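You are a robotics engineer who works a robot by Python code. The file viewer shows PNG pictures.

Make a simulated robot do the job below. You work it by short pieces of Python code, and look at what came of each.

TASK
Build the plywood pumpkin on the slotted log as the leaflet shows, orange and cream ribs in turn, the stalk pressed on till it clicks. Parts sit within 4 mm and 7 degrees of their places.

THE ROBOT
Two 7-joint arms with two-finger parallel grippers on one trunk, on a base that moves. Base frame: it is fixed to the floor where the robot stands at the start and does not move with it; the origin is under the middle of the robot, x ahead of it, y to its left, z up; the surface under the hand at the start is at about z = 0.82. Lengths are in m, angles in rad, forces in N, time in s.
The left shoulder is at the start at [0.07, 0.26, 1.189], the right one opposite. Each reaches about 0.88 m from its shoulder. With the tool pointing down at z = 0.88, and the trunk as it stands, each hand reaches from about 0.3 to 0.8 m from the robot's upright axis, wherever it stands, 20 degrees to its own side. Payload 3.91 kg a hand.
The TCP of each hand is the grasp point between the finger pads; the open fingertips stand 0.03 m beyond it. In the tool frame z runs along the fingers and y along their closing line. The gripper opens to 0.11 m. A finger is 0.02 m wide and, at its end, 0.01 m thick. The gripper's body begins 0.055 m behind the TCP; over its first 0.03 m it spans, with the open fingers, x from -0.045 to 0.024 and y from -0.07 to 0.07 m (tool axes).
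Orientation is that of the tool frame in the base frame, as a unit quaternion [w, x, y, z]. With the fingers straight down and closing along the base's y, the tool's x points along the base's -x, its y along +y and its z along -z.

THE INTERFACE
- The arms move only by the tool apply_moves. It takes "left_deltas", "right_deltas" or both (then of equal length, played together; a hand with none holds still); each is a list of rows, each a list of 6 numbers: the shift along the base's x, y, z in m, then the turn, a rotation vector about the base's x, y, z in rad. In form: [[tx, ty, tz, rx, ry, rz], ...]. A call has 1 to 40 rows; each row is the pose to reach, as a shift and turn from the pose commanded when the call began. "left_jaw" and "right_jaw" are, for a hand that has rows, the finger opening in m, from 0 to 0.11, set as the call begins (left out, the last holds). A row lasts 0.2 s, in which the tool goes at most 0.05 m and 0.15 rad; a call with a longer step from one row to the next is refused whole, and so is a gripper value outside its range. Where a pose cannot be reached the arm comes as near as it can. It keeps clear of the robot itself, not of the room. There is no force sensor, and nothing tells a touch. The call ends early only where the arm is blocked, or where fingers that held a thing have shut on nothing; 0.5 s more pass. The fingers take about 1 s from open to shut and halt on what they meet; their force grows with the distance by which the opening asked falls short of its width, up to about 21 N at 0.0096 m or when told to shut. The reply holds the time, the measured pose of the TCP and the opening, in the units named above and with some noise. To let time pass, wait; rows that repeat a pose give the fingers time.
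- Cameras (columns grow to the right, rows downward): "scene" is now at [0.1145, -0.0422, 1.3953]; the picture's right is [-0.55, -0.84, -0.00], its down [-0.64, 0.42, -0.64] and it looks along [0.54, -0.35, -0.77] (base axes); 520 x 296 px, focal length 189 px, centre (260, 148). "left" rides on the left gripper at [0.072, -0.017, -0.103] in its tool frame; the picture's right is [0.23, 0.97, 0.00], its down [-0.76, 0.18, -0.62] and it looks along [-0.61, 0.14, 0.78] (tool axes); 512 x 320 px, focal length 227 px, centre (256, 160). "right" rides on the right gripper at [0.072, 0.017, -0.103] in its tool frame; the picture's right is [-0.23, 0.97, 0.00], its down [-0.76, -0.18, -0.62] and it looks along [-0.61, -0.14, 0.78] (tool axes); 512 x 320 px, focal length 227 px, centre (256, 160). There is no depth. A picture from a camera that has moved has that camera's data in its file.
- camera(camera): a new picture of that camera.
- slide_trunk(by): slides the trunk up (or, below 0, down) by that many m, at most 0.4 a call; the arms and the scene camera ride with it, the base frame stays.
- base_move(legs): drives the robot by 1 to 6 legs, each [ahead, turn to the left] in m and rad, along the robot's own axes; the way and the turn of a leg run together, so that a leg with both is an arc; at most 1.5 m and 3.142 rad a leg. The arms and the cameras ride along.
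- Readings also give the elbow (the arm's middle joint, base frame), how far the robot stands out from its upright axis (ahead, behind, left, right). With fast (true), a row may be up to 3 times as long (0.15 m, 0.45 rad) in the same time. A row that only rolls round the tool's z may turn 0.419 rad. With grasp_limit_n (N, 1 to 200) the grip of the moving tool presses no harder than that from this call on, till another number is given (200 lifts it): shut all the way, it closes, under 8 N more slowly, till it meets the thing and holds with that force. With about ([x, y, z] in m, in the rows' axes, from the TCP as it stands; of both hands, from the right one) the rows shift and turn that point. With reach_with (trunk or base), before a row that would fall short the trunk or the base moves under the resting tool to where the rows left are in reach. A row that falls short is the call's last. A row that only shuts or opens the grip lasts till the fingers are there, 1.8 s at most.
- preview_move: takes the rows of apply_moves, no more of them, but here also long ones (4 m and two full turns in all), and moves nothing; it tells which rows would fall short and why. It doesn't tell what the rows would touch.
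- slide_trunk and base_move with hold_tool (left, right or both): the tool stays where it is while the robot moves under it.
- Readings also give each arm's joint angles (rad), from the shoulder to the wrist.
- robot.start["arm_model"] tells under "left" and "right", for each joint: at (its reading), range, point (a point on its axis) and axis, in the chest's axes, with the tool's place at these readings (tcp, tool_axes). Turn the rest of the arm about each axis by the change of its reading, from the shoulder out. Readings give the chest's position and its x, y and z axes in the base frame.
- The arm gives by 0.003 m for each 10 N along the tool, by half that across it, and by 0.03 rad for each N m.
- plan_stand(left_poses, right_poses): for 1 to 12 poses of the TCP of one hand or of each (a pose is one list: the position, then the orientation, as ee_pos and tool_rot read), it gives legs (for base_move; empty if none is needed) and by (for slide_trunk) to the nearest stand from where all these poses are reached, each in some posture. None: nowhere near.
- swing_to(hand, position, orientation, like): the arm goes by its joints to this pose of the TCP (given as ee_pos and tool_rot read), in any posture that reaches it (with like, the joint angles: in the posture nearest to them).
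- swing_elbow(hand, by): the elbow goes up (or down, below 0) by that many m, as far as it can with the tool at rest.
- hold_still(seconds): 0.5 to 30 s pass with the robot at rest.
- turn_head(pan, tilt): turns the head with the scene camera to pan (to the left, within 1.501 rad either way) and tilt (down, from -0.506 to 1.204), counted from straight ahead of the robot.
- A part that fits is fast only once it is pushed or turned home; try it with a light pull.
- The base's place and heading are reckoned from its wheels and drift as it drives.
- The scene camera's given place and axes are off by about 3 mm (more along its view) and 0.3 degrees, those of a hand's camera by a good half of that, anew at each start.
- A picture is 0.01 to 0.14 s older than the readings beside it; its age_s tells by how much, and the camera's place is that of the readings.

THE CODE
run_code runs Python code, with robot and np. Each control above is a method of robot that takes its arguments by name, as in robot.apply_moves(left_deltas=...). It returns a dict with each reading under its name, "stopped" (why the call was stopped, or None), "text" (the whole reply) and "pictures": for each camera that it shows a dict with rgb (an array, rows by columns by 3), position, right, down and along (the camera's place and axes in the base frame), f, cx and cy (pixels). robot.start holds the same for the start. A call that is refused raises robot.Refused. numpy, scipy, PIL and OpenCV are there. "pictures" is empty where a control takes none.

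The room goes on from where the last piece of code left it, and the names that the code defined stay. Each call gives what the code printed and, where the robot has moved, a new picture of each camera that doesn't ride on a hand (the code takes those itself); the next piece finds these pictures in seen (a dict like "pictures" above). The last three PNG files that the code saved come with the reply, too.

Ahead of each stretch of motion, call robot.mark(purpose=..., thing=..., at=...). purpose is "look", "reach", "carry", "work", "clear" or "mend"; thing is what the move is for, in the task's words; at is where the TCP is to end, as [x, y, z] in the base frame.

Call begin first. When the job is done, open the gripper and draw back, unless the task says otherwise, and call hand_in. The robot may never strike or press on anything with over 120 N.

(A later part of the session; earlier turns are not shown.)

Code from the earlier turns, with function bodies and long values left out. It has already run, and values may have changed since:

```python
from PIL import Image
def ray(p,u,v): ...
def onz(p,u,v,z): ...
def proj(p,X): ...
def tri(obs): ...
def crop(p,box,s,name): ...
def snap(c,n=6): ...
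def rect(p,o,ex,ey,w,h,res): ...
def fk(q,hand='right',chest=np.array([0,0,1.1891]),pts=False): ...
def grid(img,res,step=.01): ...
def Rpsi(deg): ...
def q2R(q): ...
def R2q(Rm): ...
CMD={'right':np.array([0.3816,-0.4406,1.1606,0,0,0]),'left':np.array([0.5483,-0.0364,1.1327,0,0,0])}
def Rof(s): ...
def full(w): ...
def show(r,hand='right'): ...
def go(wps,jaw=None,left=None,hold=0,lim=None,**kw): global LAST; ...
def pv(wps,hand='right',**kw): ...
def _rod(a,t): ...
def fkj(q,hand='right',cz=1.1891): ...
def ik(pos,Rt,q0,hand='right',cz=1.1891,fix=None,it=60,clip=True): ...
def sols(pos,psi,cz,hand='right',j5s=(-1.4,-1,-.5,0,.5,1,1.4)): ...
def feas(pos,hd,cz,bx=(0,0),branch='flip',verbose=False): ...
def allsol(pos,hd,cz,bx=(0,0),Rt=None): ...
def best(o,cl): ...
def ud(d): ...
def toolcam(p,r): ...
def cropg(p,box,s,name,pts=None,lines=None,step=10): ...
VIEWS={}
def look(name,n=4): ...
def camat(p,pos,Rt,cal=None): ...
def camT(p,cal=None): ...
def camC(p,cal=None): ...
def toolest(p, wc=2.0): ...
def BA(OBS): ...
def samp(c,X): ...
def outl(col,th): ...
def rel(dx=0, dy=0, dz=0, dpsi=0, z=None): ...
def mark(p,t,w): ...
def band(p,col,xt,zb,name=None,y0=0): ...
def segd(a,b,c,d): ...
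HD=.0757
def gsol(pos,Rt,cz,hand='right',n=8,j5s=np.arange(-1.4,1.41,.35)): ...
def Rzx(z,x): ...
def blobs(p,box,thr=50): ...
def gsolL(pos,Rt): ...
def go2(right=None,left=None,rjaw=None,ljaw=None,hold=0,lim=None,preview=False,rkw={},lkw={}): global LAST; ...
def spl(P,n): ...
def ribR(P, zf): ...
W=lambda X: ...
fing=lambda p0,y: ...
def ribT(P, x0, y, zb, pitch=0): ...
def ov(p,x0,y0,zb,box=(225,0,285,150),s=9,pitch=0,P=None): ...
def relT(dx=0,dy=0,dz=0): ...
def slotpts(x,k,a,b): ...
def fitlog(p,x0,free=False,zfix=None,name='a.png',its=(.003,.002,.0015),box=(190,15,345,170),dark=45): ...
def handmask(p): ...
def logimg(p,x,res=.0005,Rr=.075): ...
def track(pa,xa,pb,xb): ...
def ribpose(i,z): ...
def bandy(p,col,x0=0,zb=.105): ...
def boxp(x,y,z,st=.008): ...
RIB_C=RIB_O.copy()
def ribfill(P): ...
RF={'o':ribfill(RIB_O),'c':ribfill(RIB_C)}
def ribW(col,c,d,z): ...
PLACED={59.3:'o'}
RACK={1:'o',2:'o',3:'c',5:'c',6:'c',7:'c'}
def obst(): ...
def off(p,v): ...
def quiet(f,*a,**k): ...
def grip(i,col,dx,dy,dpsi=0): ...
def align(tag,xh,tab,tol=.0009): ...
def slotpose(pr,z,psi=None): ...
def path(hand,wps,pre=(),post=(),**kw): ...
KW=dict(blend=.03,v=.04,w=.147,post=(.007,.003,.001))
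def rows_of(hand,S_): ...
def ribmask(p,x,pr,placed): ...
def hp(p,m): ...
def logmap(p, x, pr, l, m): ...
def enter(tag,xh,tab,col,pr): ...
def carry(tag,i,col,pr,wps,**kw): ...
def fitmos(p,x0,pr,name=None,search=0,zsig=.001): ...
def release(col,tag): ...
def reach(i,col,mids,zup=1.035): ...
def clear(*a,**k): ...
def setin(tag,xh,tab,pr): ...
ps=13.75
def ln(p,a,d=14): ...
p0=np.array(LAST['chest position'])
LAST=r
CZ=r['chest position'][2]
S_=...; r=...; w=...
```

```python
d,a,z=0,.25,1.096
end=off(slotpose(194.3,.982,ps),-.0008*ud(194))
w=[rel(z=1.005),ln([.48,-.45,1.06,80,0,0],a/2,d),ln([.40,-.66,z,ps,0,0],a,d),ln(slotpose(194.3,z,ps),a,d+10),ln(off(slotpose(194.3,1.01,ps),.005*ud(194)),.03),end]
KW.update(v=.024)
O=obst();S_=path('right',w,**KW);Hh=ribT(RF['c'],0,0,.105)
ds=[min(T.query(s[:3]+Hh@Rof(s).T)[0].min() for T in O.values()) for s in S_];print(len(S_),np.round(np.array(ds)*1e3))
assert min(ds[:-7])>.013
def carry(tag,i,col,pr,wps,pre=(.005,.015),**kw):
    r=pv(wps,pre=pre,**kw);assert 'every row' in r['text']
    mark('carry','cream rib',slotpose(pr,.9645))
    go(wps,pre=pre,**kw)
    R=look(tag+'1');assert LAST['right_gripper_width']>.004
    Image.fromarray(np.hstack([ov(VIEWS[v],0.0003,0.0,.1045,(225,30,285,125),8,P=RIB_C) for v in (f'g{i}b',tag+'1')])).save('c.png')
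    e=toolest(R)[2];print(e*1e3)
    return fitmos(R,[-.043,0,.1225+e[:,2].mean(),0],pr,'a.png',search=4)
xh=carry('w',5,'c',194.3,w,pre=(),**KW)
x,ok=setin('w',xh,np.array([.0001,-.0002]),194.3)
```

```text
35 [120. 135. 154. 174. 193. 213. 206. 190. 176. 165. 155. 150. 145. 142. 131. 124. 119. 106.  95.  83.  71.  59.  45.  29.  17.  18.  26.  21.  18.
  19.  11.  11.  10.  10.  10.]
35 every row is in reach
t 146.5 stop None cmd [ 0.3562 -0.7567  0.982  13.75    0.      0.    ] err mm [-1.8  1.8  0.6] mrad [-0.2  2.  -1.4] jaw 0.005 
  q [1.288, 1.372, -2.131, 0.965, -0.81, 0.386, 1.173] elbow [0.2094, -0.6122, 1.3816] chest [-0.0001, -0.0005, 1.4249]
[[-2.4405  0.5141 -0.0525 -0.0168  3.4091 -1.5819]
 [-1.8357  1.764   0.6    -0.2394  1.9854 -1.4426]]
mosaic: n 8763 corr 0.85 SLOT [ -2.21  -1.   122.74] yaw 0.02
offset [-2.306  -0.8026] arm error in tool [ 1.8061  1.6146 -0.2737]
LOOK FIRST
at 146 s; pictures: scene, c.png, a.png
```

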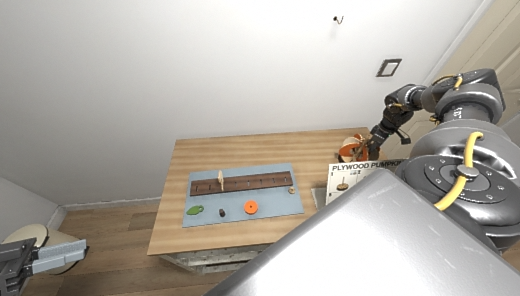

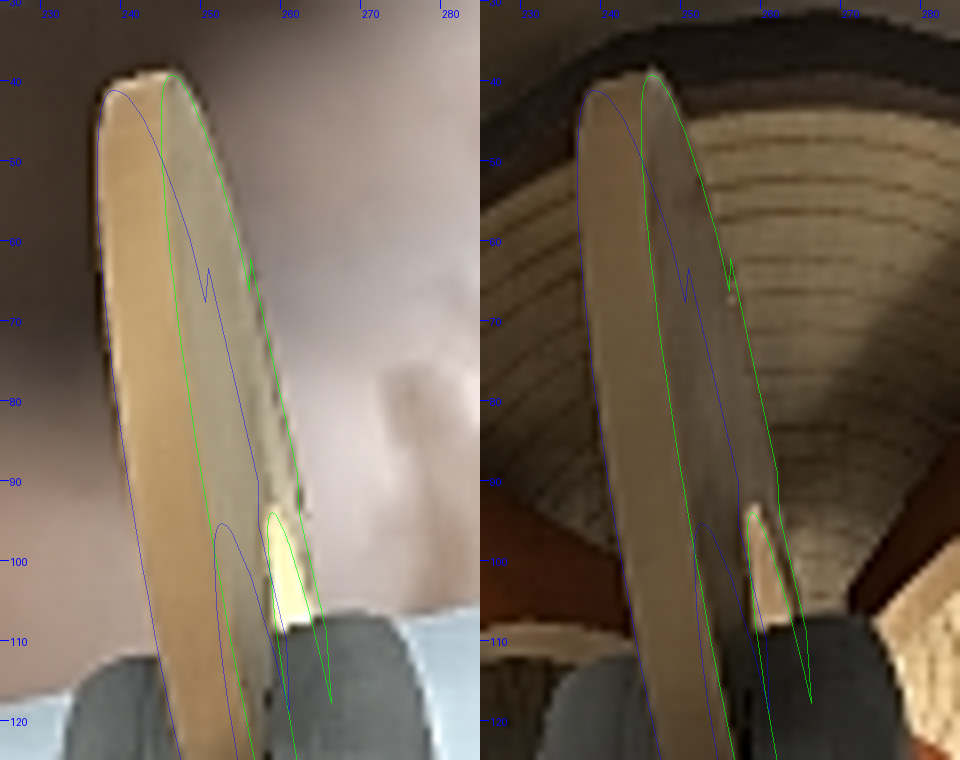

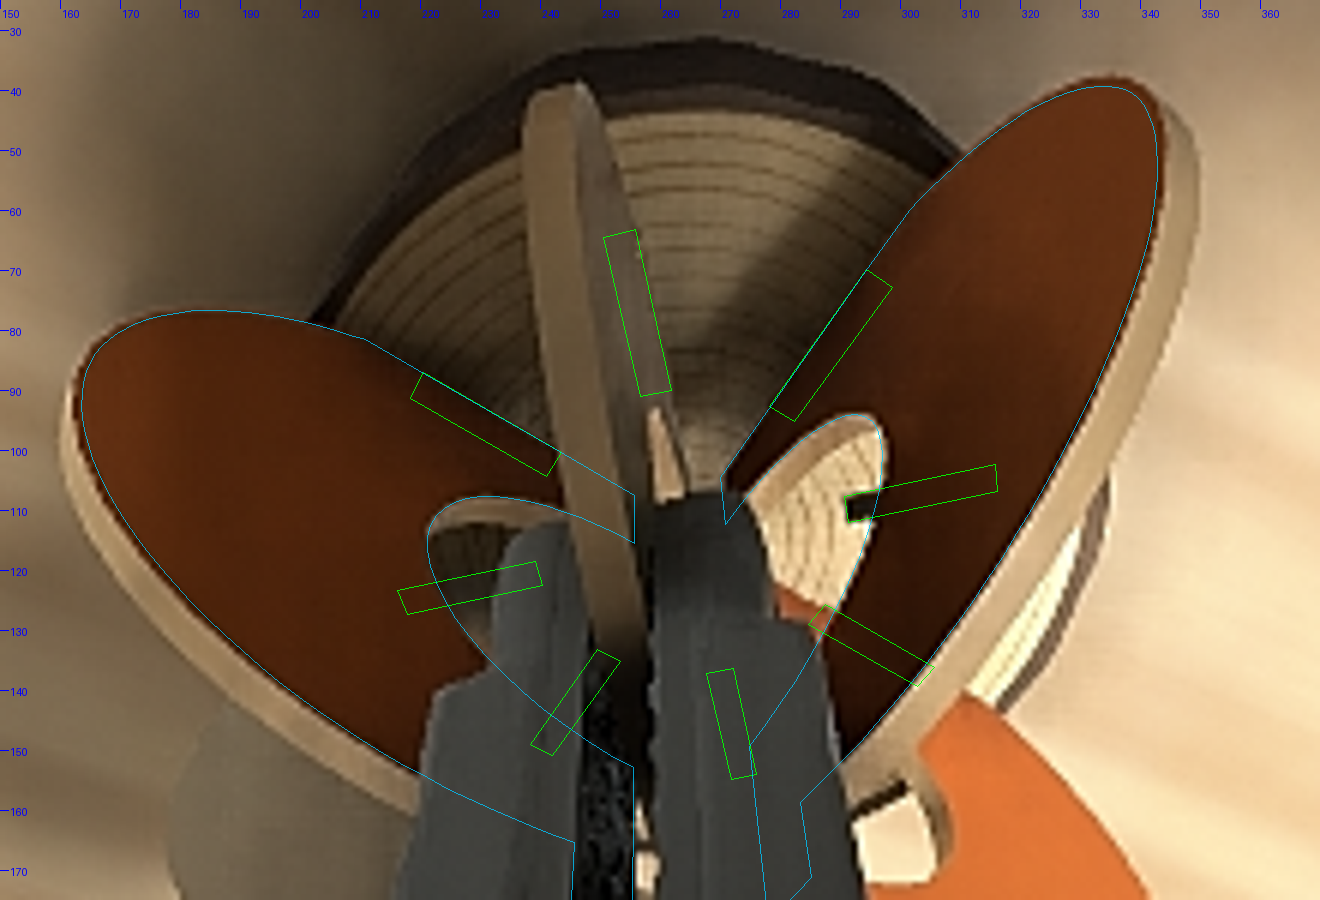

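```python
go([rel(-.001,0,-.002)])
R=look('w1');xh=fitmos(R,[-.0425,0,.1205,0],194.3,'a.png',search=3)
x,ok=setin('w',xh,np.array([.0001,-.0002]),194.3)
```

```text
t 146.9 stop None cmd [ 0.3572 -0.7564  0.98   13.75    0.      0.    ] err mm [-3.3  1.1 -1.2] mrad [-0.2  2.  -1.4] jaw 0.005 
  q [1.278, 1.367, -2.131, 0.96, -0.801, 0.389, 1.178] elbow [0.21, -0.6105, 1.38] chest [-0.0, -0.0004, 1.4249]
mosaic: n 8563 corr 0.85 SLOT [ -2.09  -0.8  120.2 ] yaw 0.09
offset [-2.1883 -0.5961] arm error in tool [2.6203 1.1419 1.2818]
LOOK FIRST
at 147 s; pictures: scene, a.png
```

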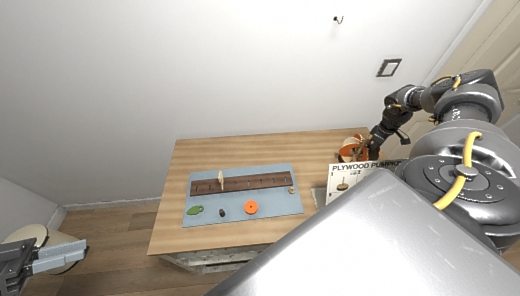

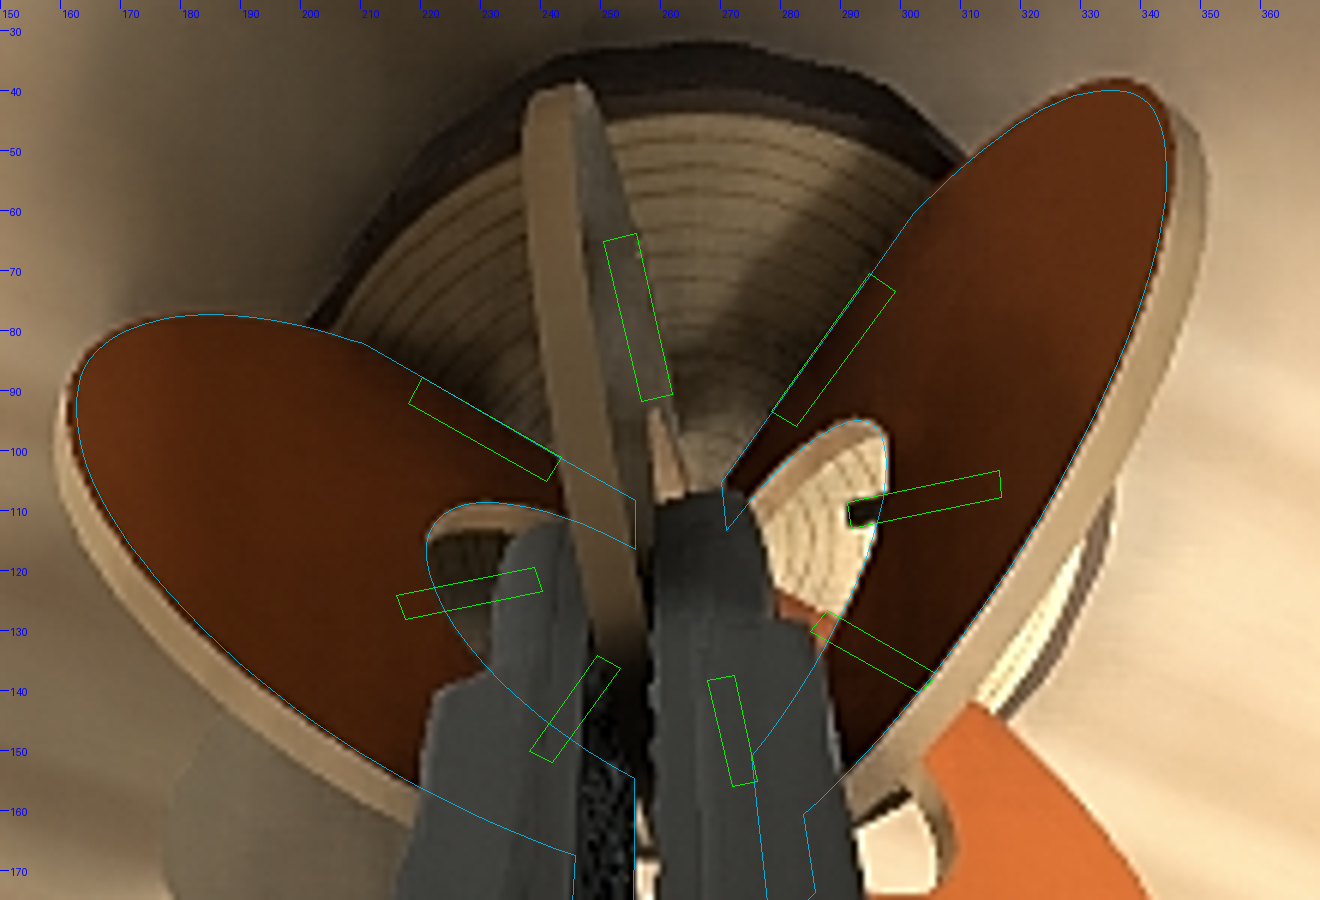

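```python
go([rel(-.001,-.0002,0)],hold=2)
R=look('w1');xh=fitmos(R,[-.0425,0,.1205,0],194.3,'a.png',search=3)
x,ok=setin('w',xh,np.array([.0001,-.0002]),194.3)
```

```text
t 147.6 stop None cmd [ 0.3582 -0.7564  0.98   13.75    0.      0.    ] err mm [ 0.1  0.4 -0.6] mrad [-0.2  2.  -3.4] jaw 0.005 
  q [1.276, 1.363, -2.129, 0.953, -0.801, 0.393, 1.18] elbow [0.2119, -0.6117, 1.3774] chest [0.0002, -0.0004, 1.4249]
mosaic: n 8844 corr 0.84 SLOT [ -0.34  -0.49 119.87] yaw -0.02
offset [-0.4404 -0.2912] arm error in tool [0.5122 0.6273 0.7392]
t 148.7 stop None cmd [ 0.3584 -0.7564  0.9726 13.8504  0.      0.    ] err mm [-1.1  1.5 -2.5] mrad [-4.5  3.5 -5.2] jaw 0.005 
  q [1.244, 1.347, -2.128, 0.939, -0.771, 0.401, 1.196] elbow [0.2157, -0.6088, 1.3758] chest [-0.0, -0.0006, 1.4249]
mosaic: n 8555 corr 0.84 SLOT [  0.78  -0.27 111.87] yaw -0.02
z err [-2.0177 -2.5284]
t 150.0 stop None cmd [ 0.3584 -0.7564  0.9617 13.8504  0.      0.    ] err mm [-1.  -0.1  3.4] mrad [ 2.2 -1.7 -3.2] jaw 0.005 
  q [1.204, 1.328, -2.124, 0.904, -0.738, 0.436, 1.204] elbow [0.221, -0.6067, 1.369] chest [-0.0013, 0.0017, 1.4247]
mosaic: n 8330 corr 0.8 SLOT [  0.23  -0.08 109.14] yaw 0.13
z err [4.0504 3.4   ]
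at 150 s; pictures: scene, a.png, b.png
```

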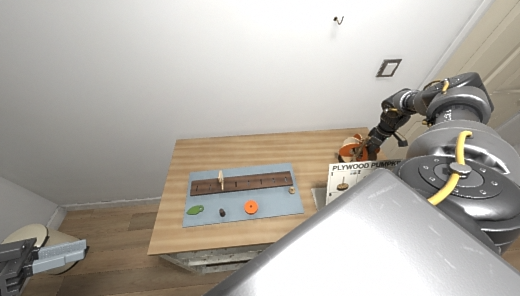

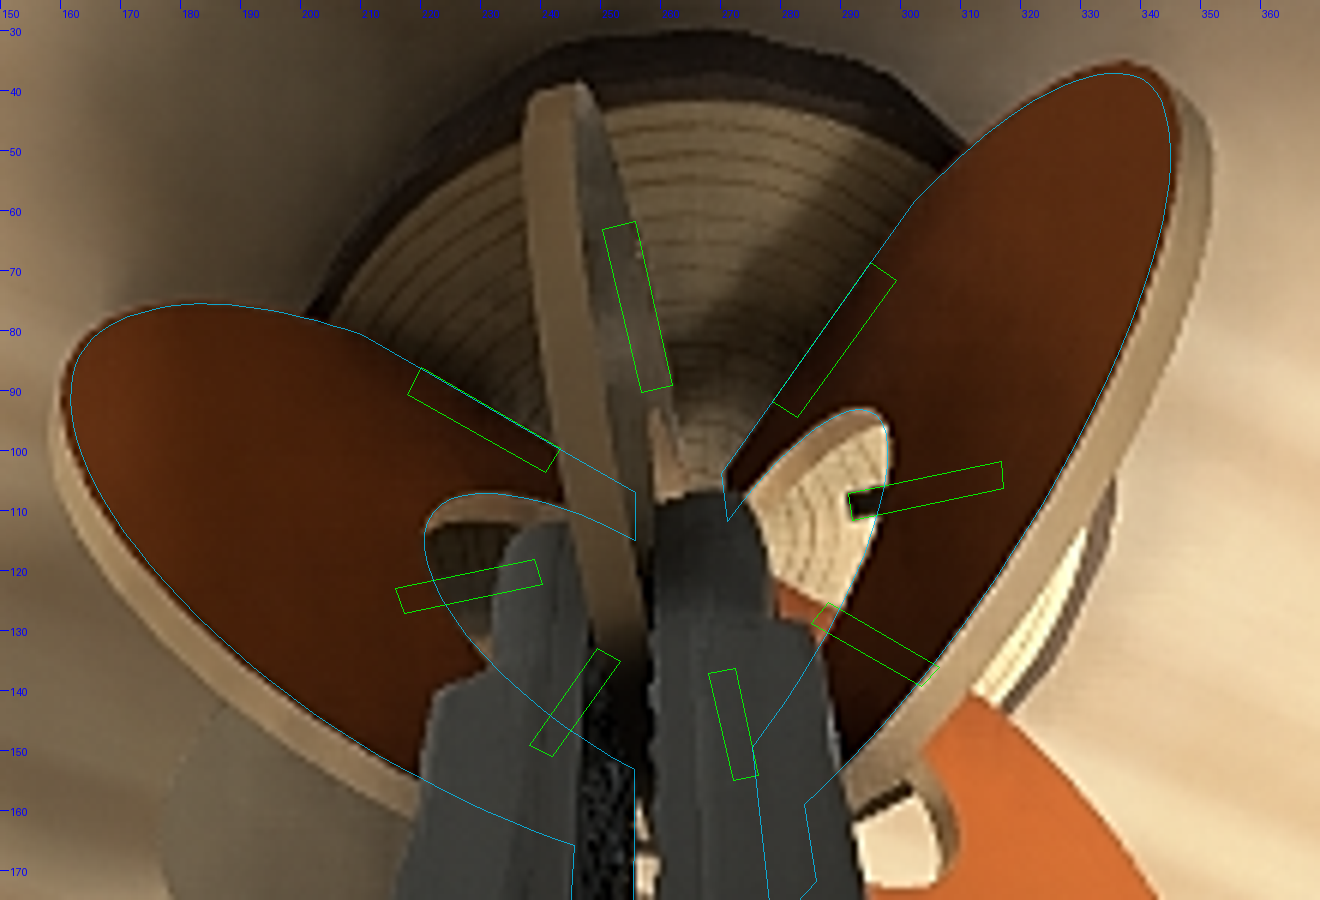

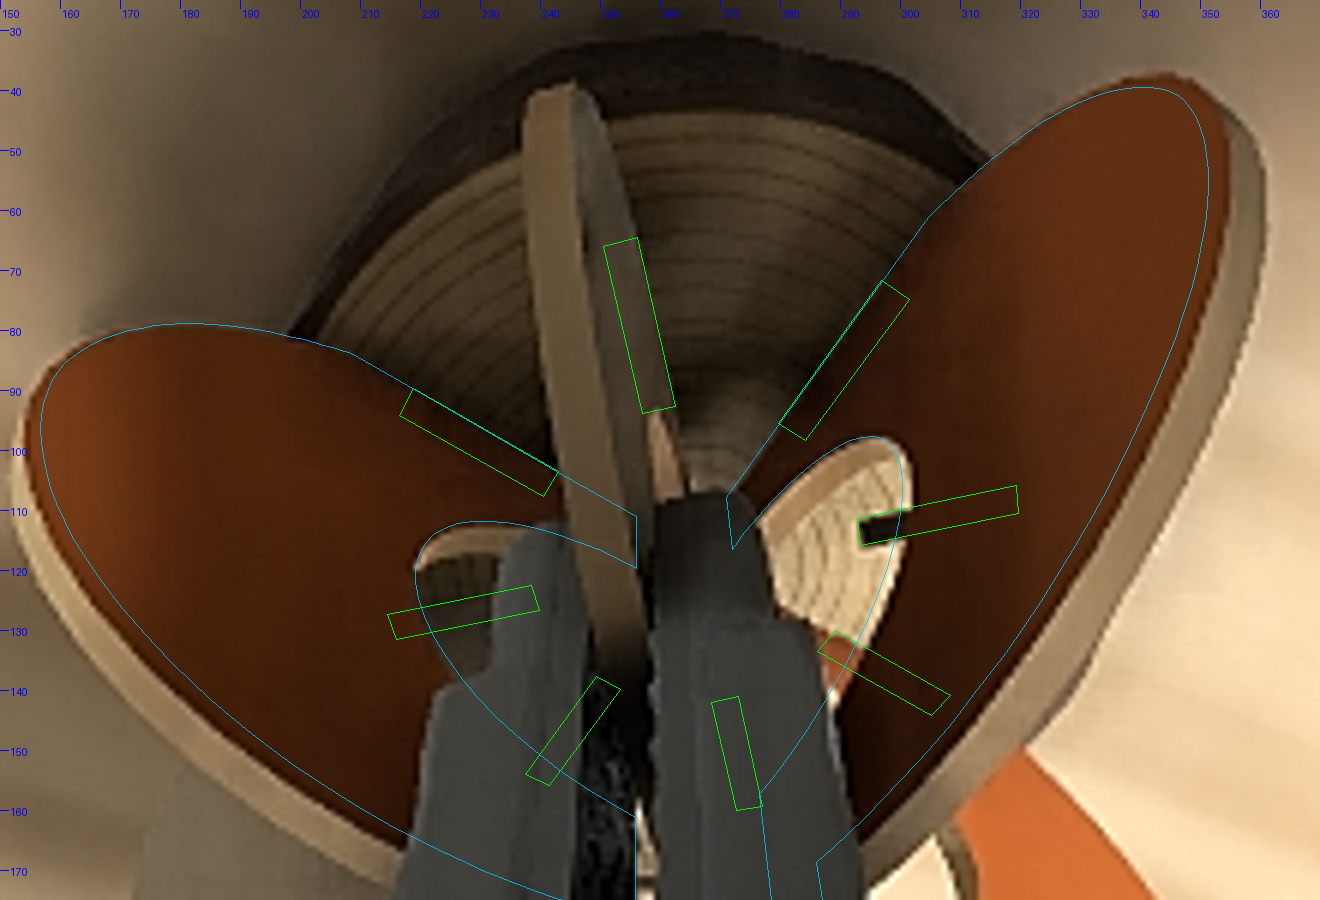

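```python
import inspect
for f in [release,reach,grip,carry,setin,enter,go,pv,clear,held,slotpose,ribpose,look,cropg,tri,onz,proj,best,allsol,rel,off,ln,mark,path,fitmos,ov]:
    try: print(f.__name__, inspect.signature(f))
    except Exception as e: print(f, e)
print(CMD, KW, PLACED, RACK)
R=release('c','w'); PLACED[194.3]='c'
print(CMD)
```

```text
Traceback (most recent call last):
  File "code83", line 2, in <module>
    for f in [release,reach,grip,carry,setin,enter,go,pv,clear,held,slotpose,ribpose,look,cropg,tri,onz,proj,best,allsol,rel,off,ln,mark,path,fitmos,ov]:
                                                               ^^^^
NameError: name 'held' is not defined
at 150 s; pictures: none, as the robot has not moved
```

```python
R=release('c','w'); PLACED[194.3]='c'
print(CMD)
```

```text
t 150.8 stop None cmd [ 0.3584 -0.7564  0.9641 13.8504  0.      0.    ] err mm [-0.6  1.2 -0.8] mrad [ 2.2 -1.7 -3.2] jaw 0.0177 
  q [1.203, 1.33, -2.122, 0.911, -0.737, 0.429, 1.208] elbow [0.2192, -0.6077, 1.3729] chest [0.0004, 0.0009, 1.4241]
{'right': array([ 0.3584, -0.7564,  0.9641, 13.8504,  0.    ,  0.    ]), 'left': array([  0.4   ,   0.3   ,   1.166 , -60.    ,  -1.0989,   0.0384])}
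at 151 s; pictures: scene, b.png
```

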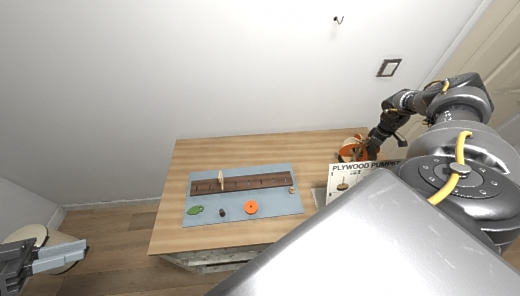

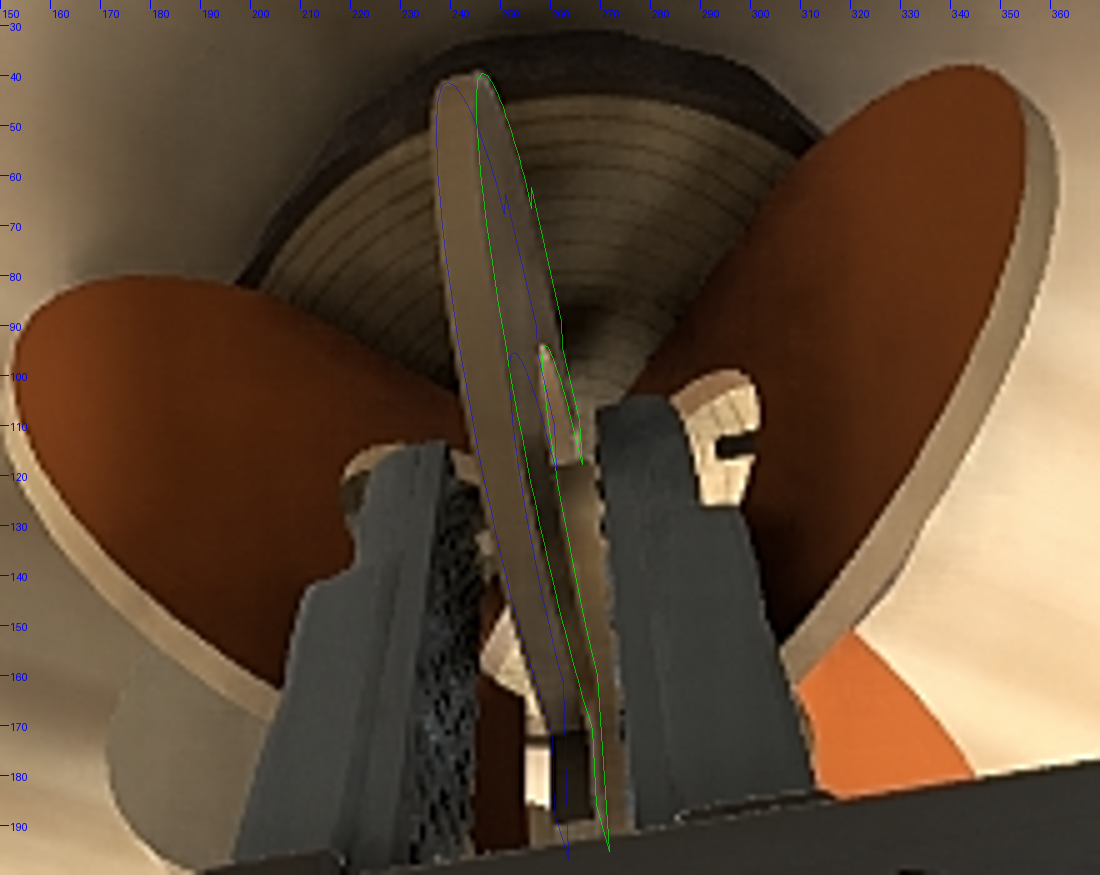

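```python
print(ribpose(3,.9478))
w=[rel(z=1.03),[.375,-.68,1.04,25],[.48,-.50,1.035,80],ribpose(3,1.02),ribpose(3,.9478)]
kw=dict(blend=.02,post=(.005,.0015),v=.042,w=.147)
r=pv(w,**kw);clear(w,None,.018,blend=.02)
S_=path('right',w,**kw);print([float(round(best(allsol(s[:3],HD,CZ,Rt=Rof(s)),'n-'),2)) for s in S_])
```

```text
[  0.5737  -0.0863   0.9478 158.3      0.       0.    ]
25 every row is in reach
   ('fing', 'p149.3') 0.0031 [ 0.358 -0.756  0.968 13.85 ]
   ('fing', 'p239.3') 0.0032 [ 0.358 -0.756  0.968 13.85 ]
   ('fing', 'p194.3') 0.0089 [ 0.358 -0.756  0.968 13.85 ]
   ('fing', 'rack') 0.009 [  0.574  -0.086   0.969 158.3  ]
   ('hand', 'rod') 0.0113 [ 0.358 -0.756  0.968 13.85 ]
   ('hand', 'leaflet') 0.041 [ 0.358 -0.756  0.986 13.85 ]
   ('hand', 'rack') 0.0453 [  0.574  -0.086   0.948 158.3  ]
[0.5, 0.47, 0.37, 0.37, 0.37, 0.37, 0.37, 0.37, 0.37, 0.37, 0.37, 0.37, 0.37, 0.37, 0.38, 0.4, 0.4, 0.41, 0.42, 0.42, 0.42, 0.45, 0.47, 0.47, 0.47]
at 151 s; pictures: scene
```

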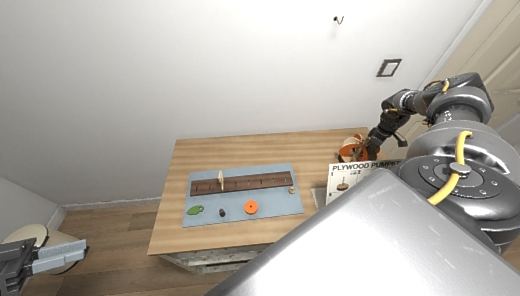

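```python
y=reach(3,'c',[[.375,-.68,1.04,25],[.48,-.50,1.035,80]],zup=1.03)
print(y)
```

```text
25 every row is in reach
   ('fing', 'p149.3') 0.0031 [ 0.358 -0.756  0.968 13.85 ]
   ('fing', 'p239.3') 0.0032 [ 0.358 -0.756  0.968 13.85 ]
   ('fing', 'p194.3') 0.0089 [ 0.358 -0.756  0.968 13.85 ]
   ('fing', 'rack') 0.009 [  0.574  -0.086   0.969 158.3  ]
   ('hand', 'rod') 0.0113 [ 0.358 -0.756  0.968 13.85 ]
   ('hand', 'leaflet') 0.041 [ 0.358 -0.756  0.986 13.85 ]
   ('hand', 'rack') 0.0453 [  0.574  -0.086   0.948 158.3  ]
t 156.1 stop None cmd [  0.5737  -0.0863   0.9478 158.3      0.       0.    ] err mm [-2.7  2.7  0.8] mrad [ 4.3  1.2 -3.5] jaw 0.0177 
  q [1.407, 0.12, -2.14, 1.168, -0.962, 0.07, 0.003] elbow [0.4584, -0.2464, 1.344] chest [-0.0009, 0.0015, 1.4257]
[ 3.07 -3.48 -2.33 -2.38 -2.65  2.32  2.35  2.32  2.3   2.3 ]
0.0022999999999999436
at 156 s; pictures: scene, a.png
```

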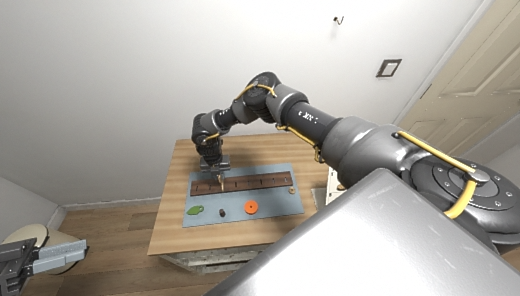

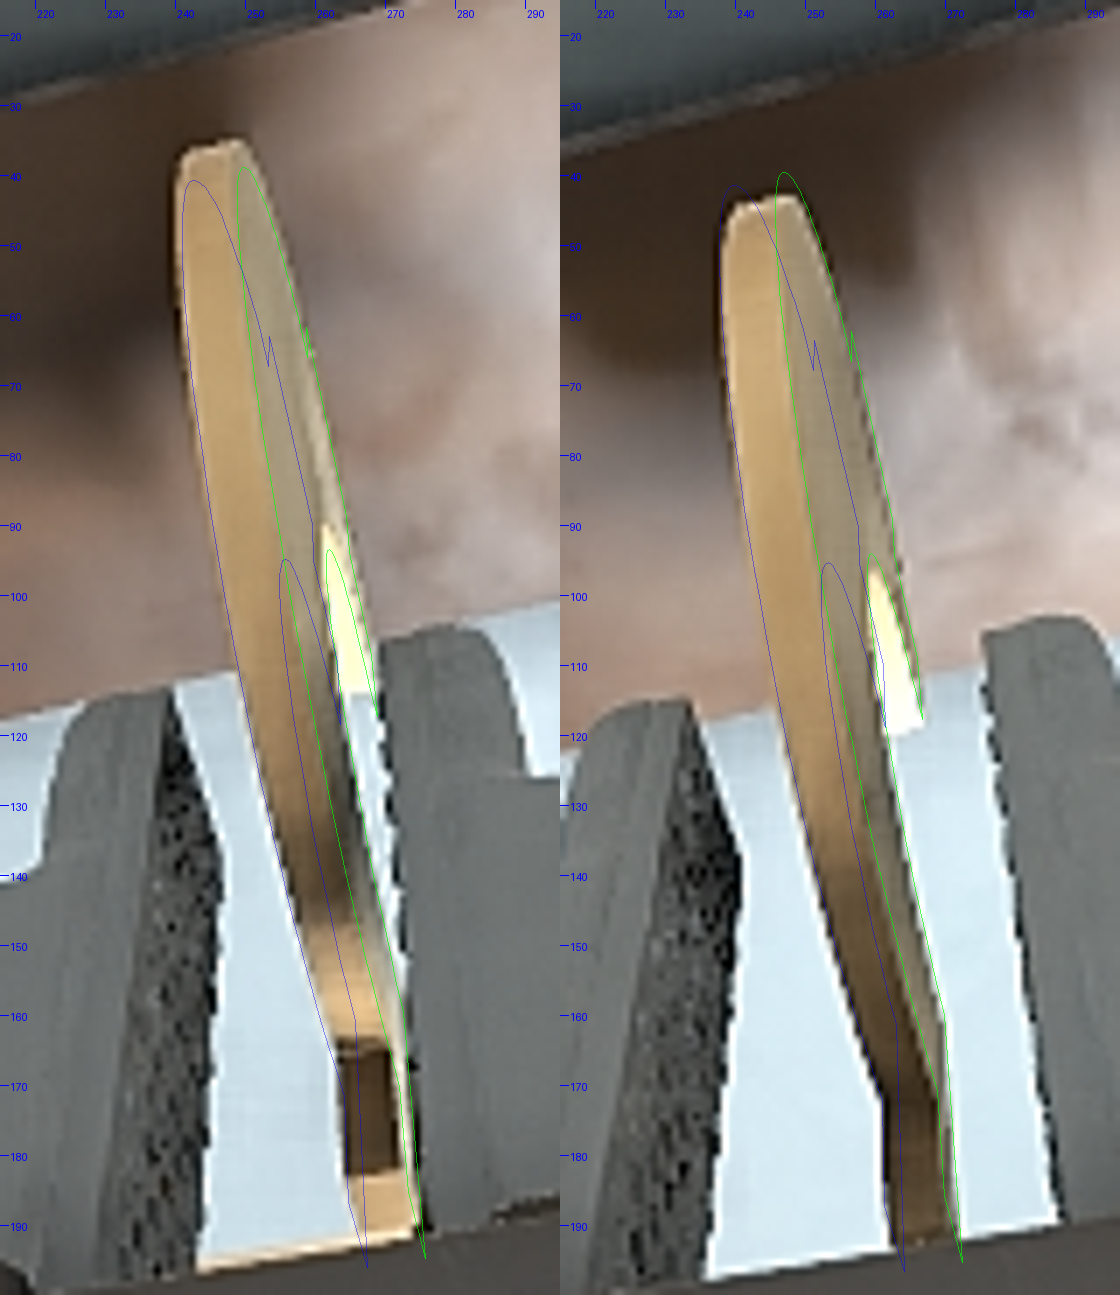

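```python
go([rel(.001,.001)]);R=look('g3a2');y=bandy(R,'c')
Image.fromarray(np.hstack([ov(R,0,y,.105,(215,15,295,200),6,P=RIB_C),ov(VIEWS['g7a'],0,.0003,.105,(215,15,295,200),6,P=RIB_C)])).save('a.png');print(y,toolest(R)[2]*1e3)
```

```text
t 156.7 stop None cmd [  0.5743  -0.0876   0.9478 158.3      0.       0.    ] err mm [0.  2.8 0.5] mrad [ 4.3  1.2 -3.5] jaw 0.0177 
  q [1.403, 0.122, -2.143, 1.161, -0.958, 0.072, -0.003] elbow [0.4613, -0.245, 1.3471] chest [-0.0008, 0.0013, 1.4257]
[ 0.92 -3.93 -3.8   0.87 -3.8   0.9   0.9   0.95  1.    1.1 ]
0.000899999999999952 [[-0.2561  2.2762 -0.8524  3.9544  1.2917 -2.2721]
 [ 0.007   2.7967  0.5     4.3041  1.211  -3.5058]]
at 157 s; pictures: scene, a.png
```

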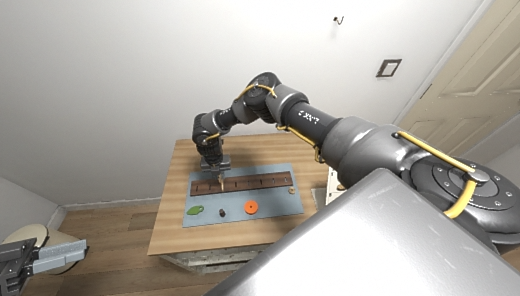

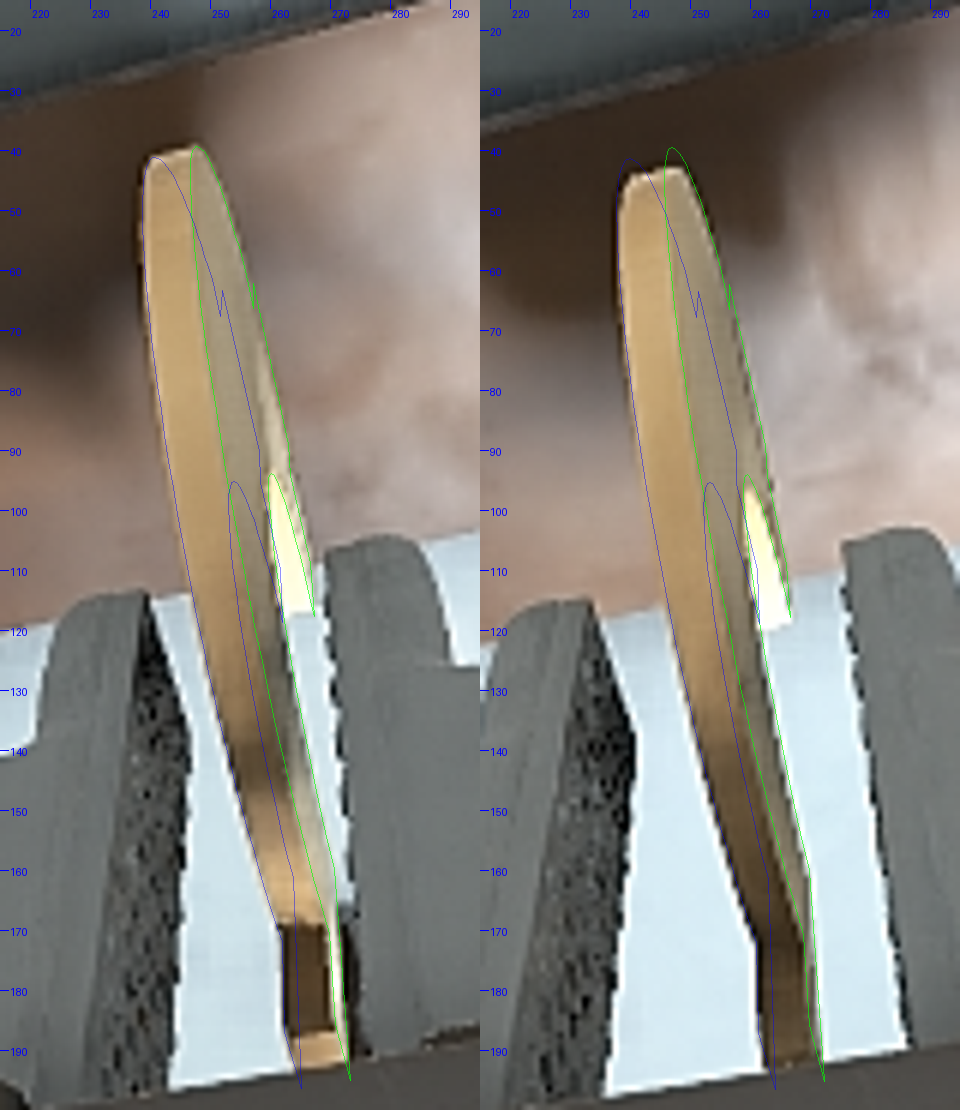

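```python
grip(3,'c',0,0)
ps=104.3-180-.5
w=[rel(z=1.0),[.50,-.40,1.03,40],off(slotpose(104.3,1.03,ps+15),.11*ud(70)),off(slotpose(104.3,1.025,ps),.035*ud(85)),off(slotpose(104.3,1.005,ps),.008*ud(104)),slotpose(104.3,.982,ps)]
KW.update(v=.03,w=.147,blend=.02)
S_=path('right',w,pre=(.005,),**KW);print(len(S_))
r=pv(w,pre=(.005,),**KW) if len(S_)<=40 else None
clear(w,'c',blend=.02,post=(.007,))
print([float(round(best(allsol(s[:3],HD,CZ,Rt=Rof(s)),'n-'),2)) for s in S_])
ov(VIEWS['g3b'],0,0,.105,(215,15,295,200),6,P=RIB_C).save('a.png')
```

```text
t 157.8 stop None cmd [  0.5743  -0.0876   0.9478 158.3      0.       0.    ] err mm [0.  2.8 0.3] mrad [ 2.7  3.6 -3.5] jaw 0.0049 
  q [1.403, 0.119, -2.143, 1.157, -0.96, 0.075, -0.005] elbow [0.4623, -0.2426, 1.3458] chest [-0.0009, 0.0011, 1.4257]
[-3.6  -2.18 -0.    0.22  0.22  0.32  0.3   0.35  0.42  0.5 ]
38
38 every row is in reach
   ('held', 'p59.3') 0.0104 [  0.386  -0.705   0.982 -76.2  ]
   ('held', 'p149.3') 0.0104 [  0.386  -0.705   0.982 -76.2  ]
   ('held', 'rod') 0.0137 [  0.386  -0.705   0.989 -76.2  ]
   ('fing', 'p59.3') 0.0139 [  0.386  -0.705   0.989 -76.2  ]
   ('fing', 'p149.3') 0.0142 [  0.386  -0.705   0.982 -76.2  ]
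   ('hand', 'leaflet') 0.0411 [ 0.471 -0.477  1.03   1.327]
[0.47, 0.46, 0.44, 0.43, 0.43, 0.43, 0.43, 0.43, 0.43, 0.42, 0.42, 0.41, 0.4, 0.4, 0.39, 0.38, 0.37, 0.37, 0.37, 0.37, 0.37, 0.37, 0.37, 0.37, 0.37, 0.37, 0.37, 0.37, 0.37, 0.37, 0.37, 0.37, 0.47, 0.47, 0.51, 0.56, 0.57, 0.57]
at 158 s; pictures: scene, b.png, a.png
```

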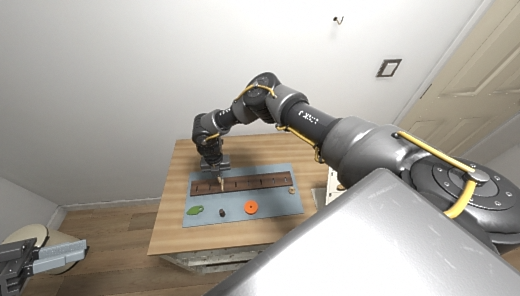

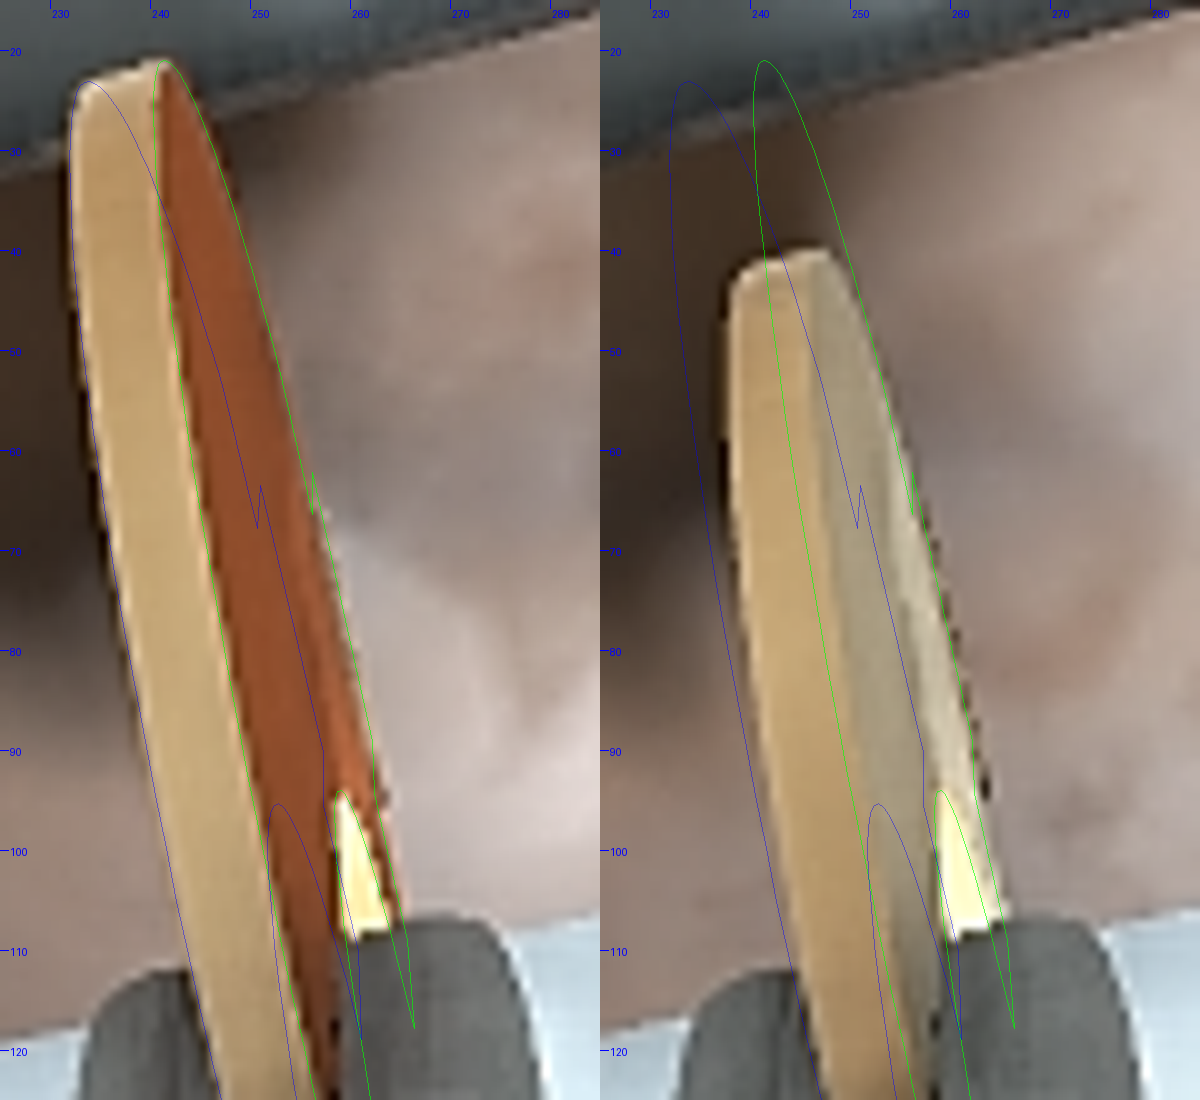

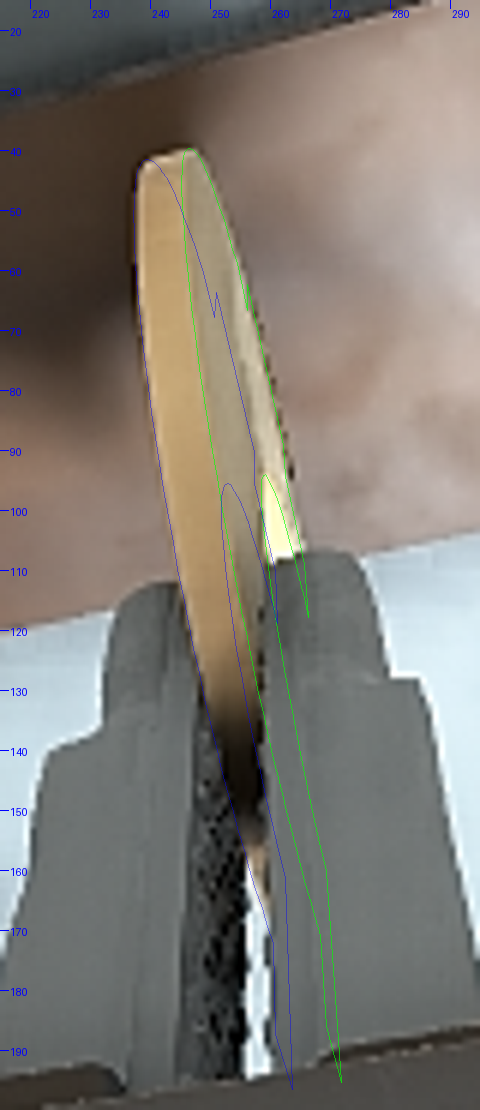

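```python
xh=carry('x',3,'c',104.3,w,pre=(.005,.015),**KW)
Image.fromarray(np.hstack([ov(VIEWS[v],0.0,0.0,.105,(232,30,275,125),8,P=RIB_C) for v in ('g6b','g5b','g3b','x1')])).save('c.png')
```

```text
38 every row is in reach
t 165.8 stop None cmd [  0.3863  -0.7055   0.982  -76.2      0.       0.    ] err mm [-1.4 -0.3 -1.1] mrad [-6.9 -2.3 -2.7] jaw 0.0049 
  q [1.199, 1.381, -1.883, 1.129, -0.915, 0.201, 2.81] elbow [0.2039, -0.6121, 1.3783] chest [0.0003, -0.0001, 1.4244]
[[-2.6892 -0.1273  0.3673 -6.2659 -0.0751  0.1578]
 [-1.4425 -0.3405 -1.1    -6.8509 -2.2538 -2.6717]]
mosaic: n 7508 corr 0.79 SLOT [ -0.8    2.39 122.01] yaw 0.09
at 166 s; pictures: scene, a.png, c.png
```

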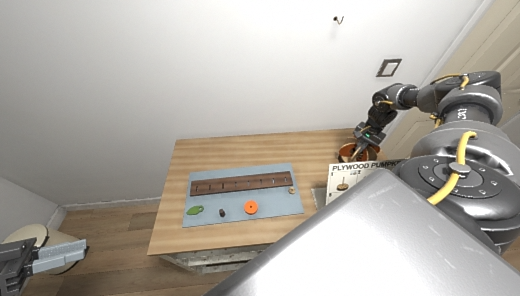

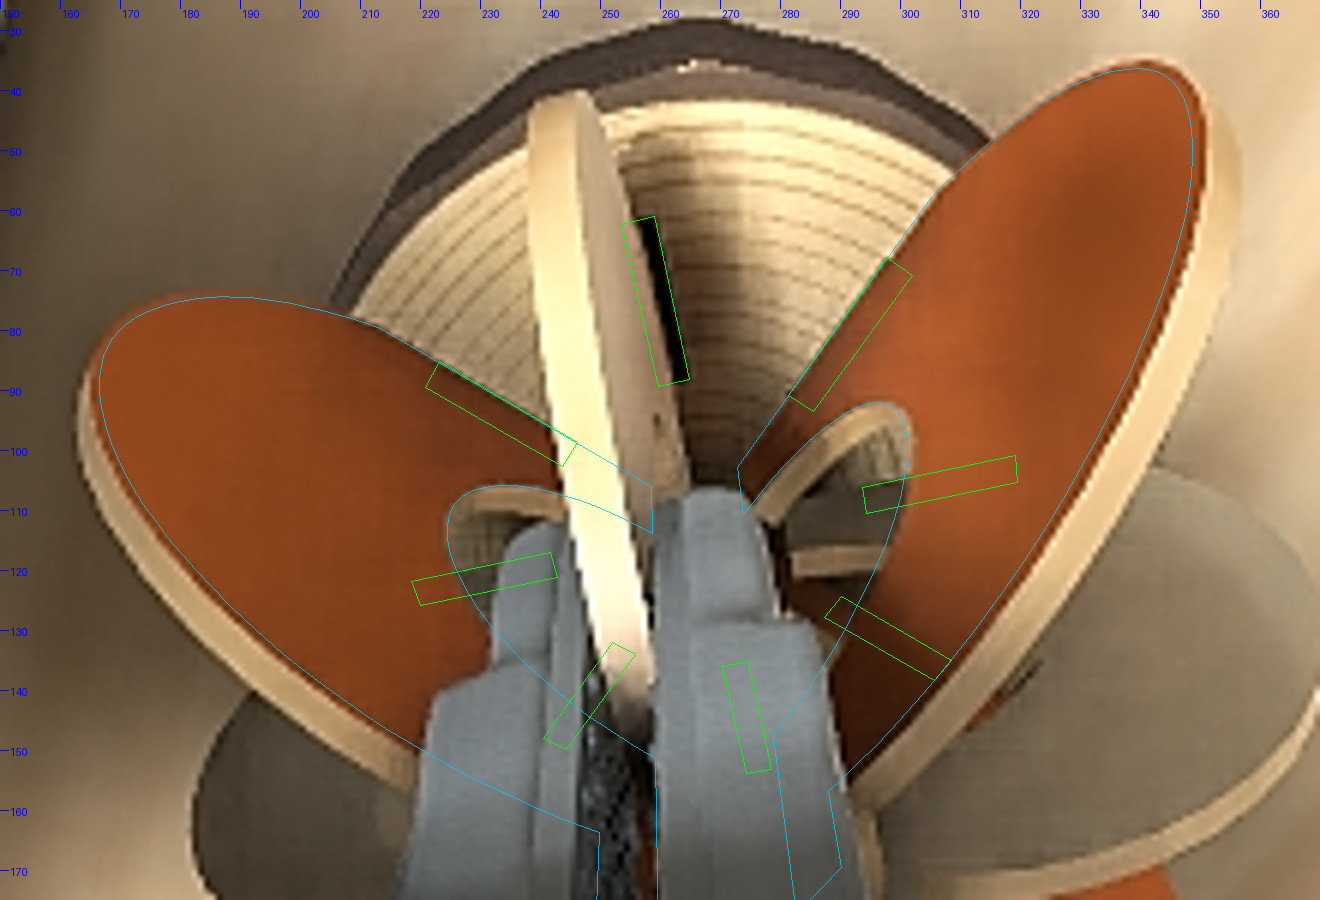

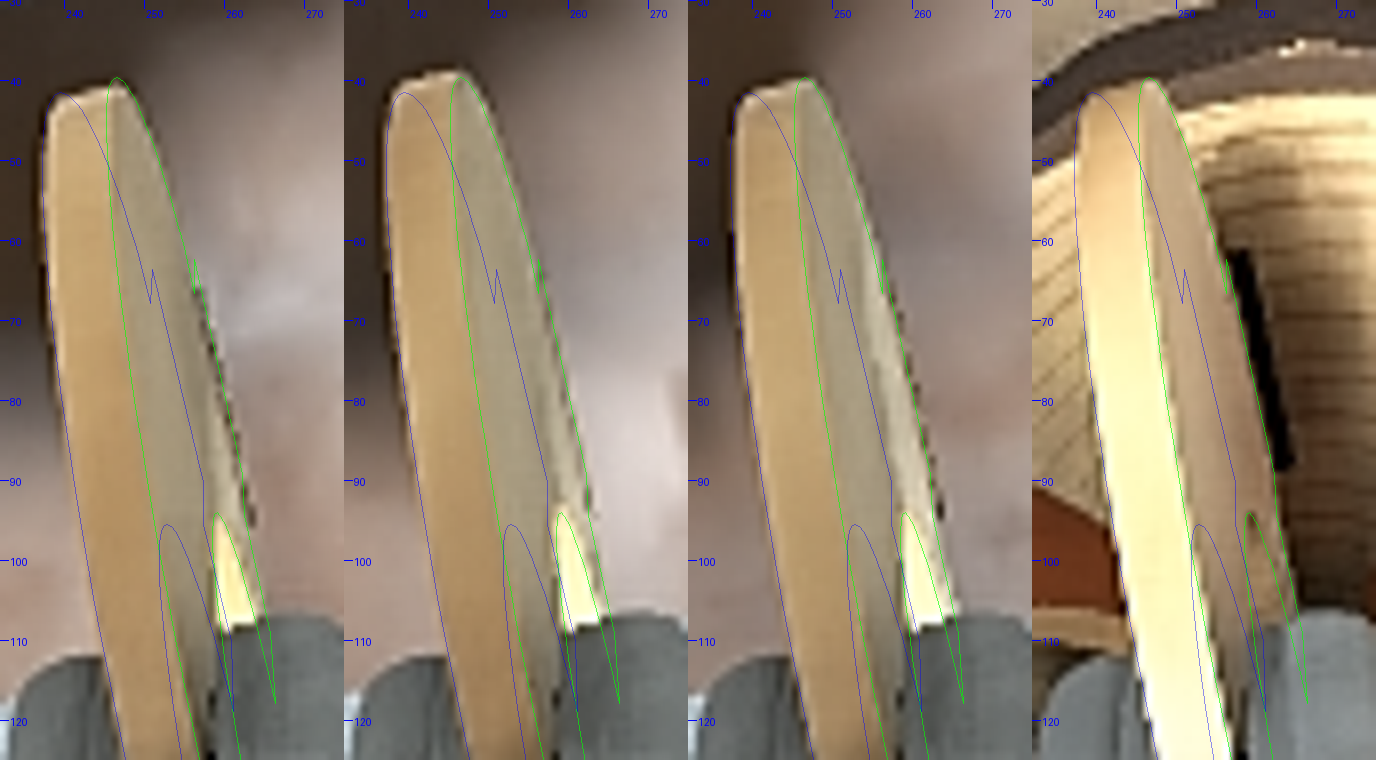

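```python
go([rel(-.0003,.0018,-.002)])
R=look('x1');xh=fitmos(R,[-.0427,0,.1200,0],104.3,'a.png',search=3)
x,ok=setin('x',xh,np.array([-.0005,-.0001]),104.3)
```

```text
t 166.4 stop None cmd [  0.3882  -0.7053   0.98   -76.2      0.       0.    ] err mm [-2.2  0.  -0.7] mrad [-7.2  0.6 -2.7] jaw 0.0049 
  q [1.194, 1.372, -1.885, 1.117, -0.909, 0.206, 2.808] elbow [0.2111, -0.6113, 1.3782] chest [0.0004, -0.0002, 1.4244]
mosaic: n 7550 corr 0.79 SLOT [ -0.18   0.83 119.86] yaw 0.09
offset [0.3188 0.9279] arm error in tool [ 0.2268 -2.0481  0.2958]
t 168.5 stop None cmd [  0.3882  -0.705    0.9726 -76.1658   0.       0.    ] err mm [-1.5  0.5  0.3] mrad [-1.6  1.2 -0.5] jaw 0.0049 
  q [1.173, 1.358, -1.885, 1.1, -0.894, 0.22, 2.812] elbow [0.2125, -0.6107, 1.3728] chest [0.0003, -0.0005, 1.4244]
mosaic: n 7542 corr 0.78 SLOT [ -0.99   0.34 113.07] yaw 0.19
z err [-0.543   0.2627]
t 169.5 stop None cmd [  0.3882  -0.705    0.9617 -76.1658   0.       0.    ] err mm [-1.3  1.6  4.2] mrad [-1.6  1.2 -0.5] jaw 0.0049 
  q [1.148, 1.34, -1.885, 1.077, -0.873, 0.232, 2.817] elbow [0.2184, -0.6073, 1.3681] chest [0.0001, 0.002, 1.4246]
mosaic: n 7526 corr 0.77 SLOT [ -2.57  -0.22 106.56] yaw 0.15
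z err [4.1906 4.2   ]
at 169 s; pictures: scene, a.png, b.png
```

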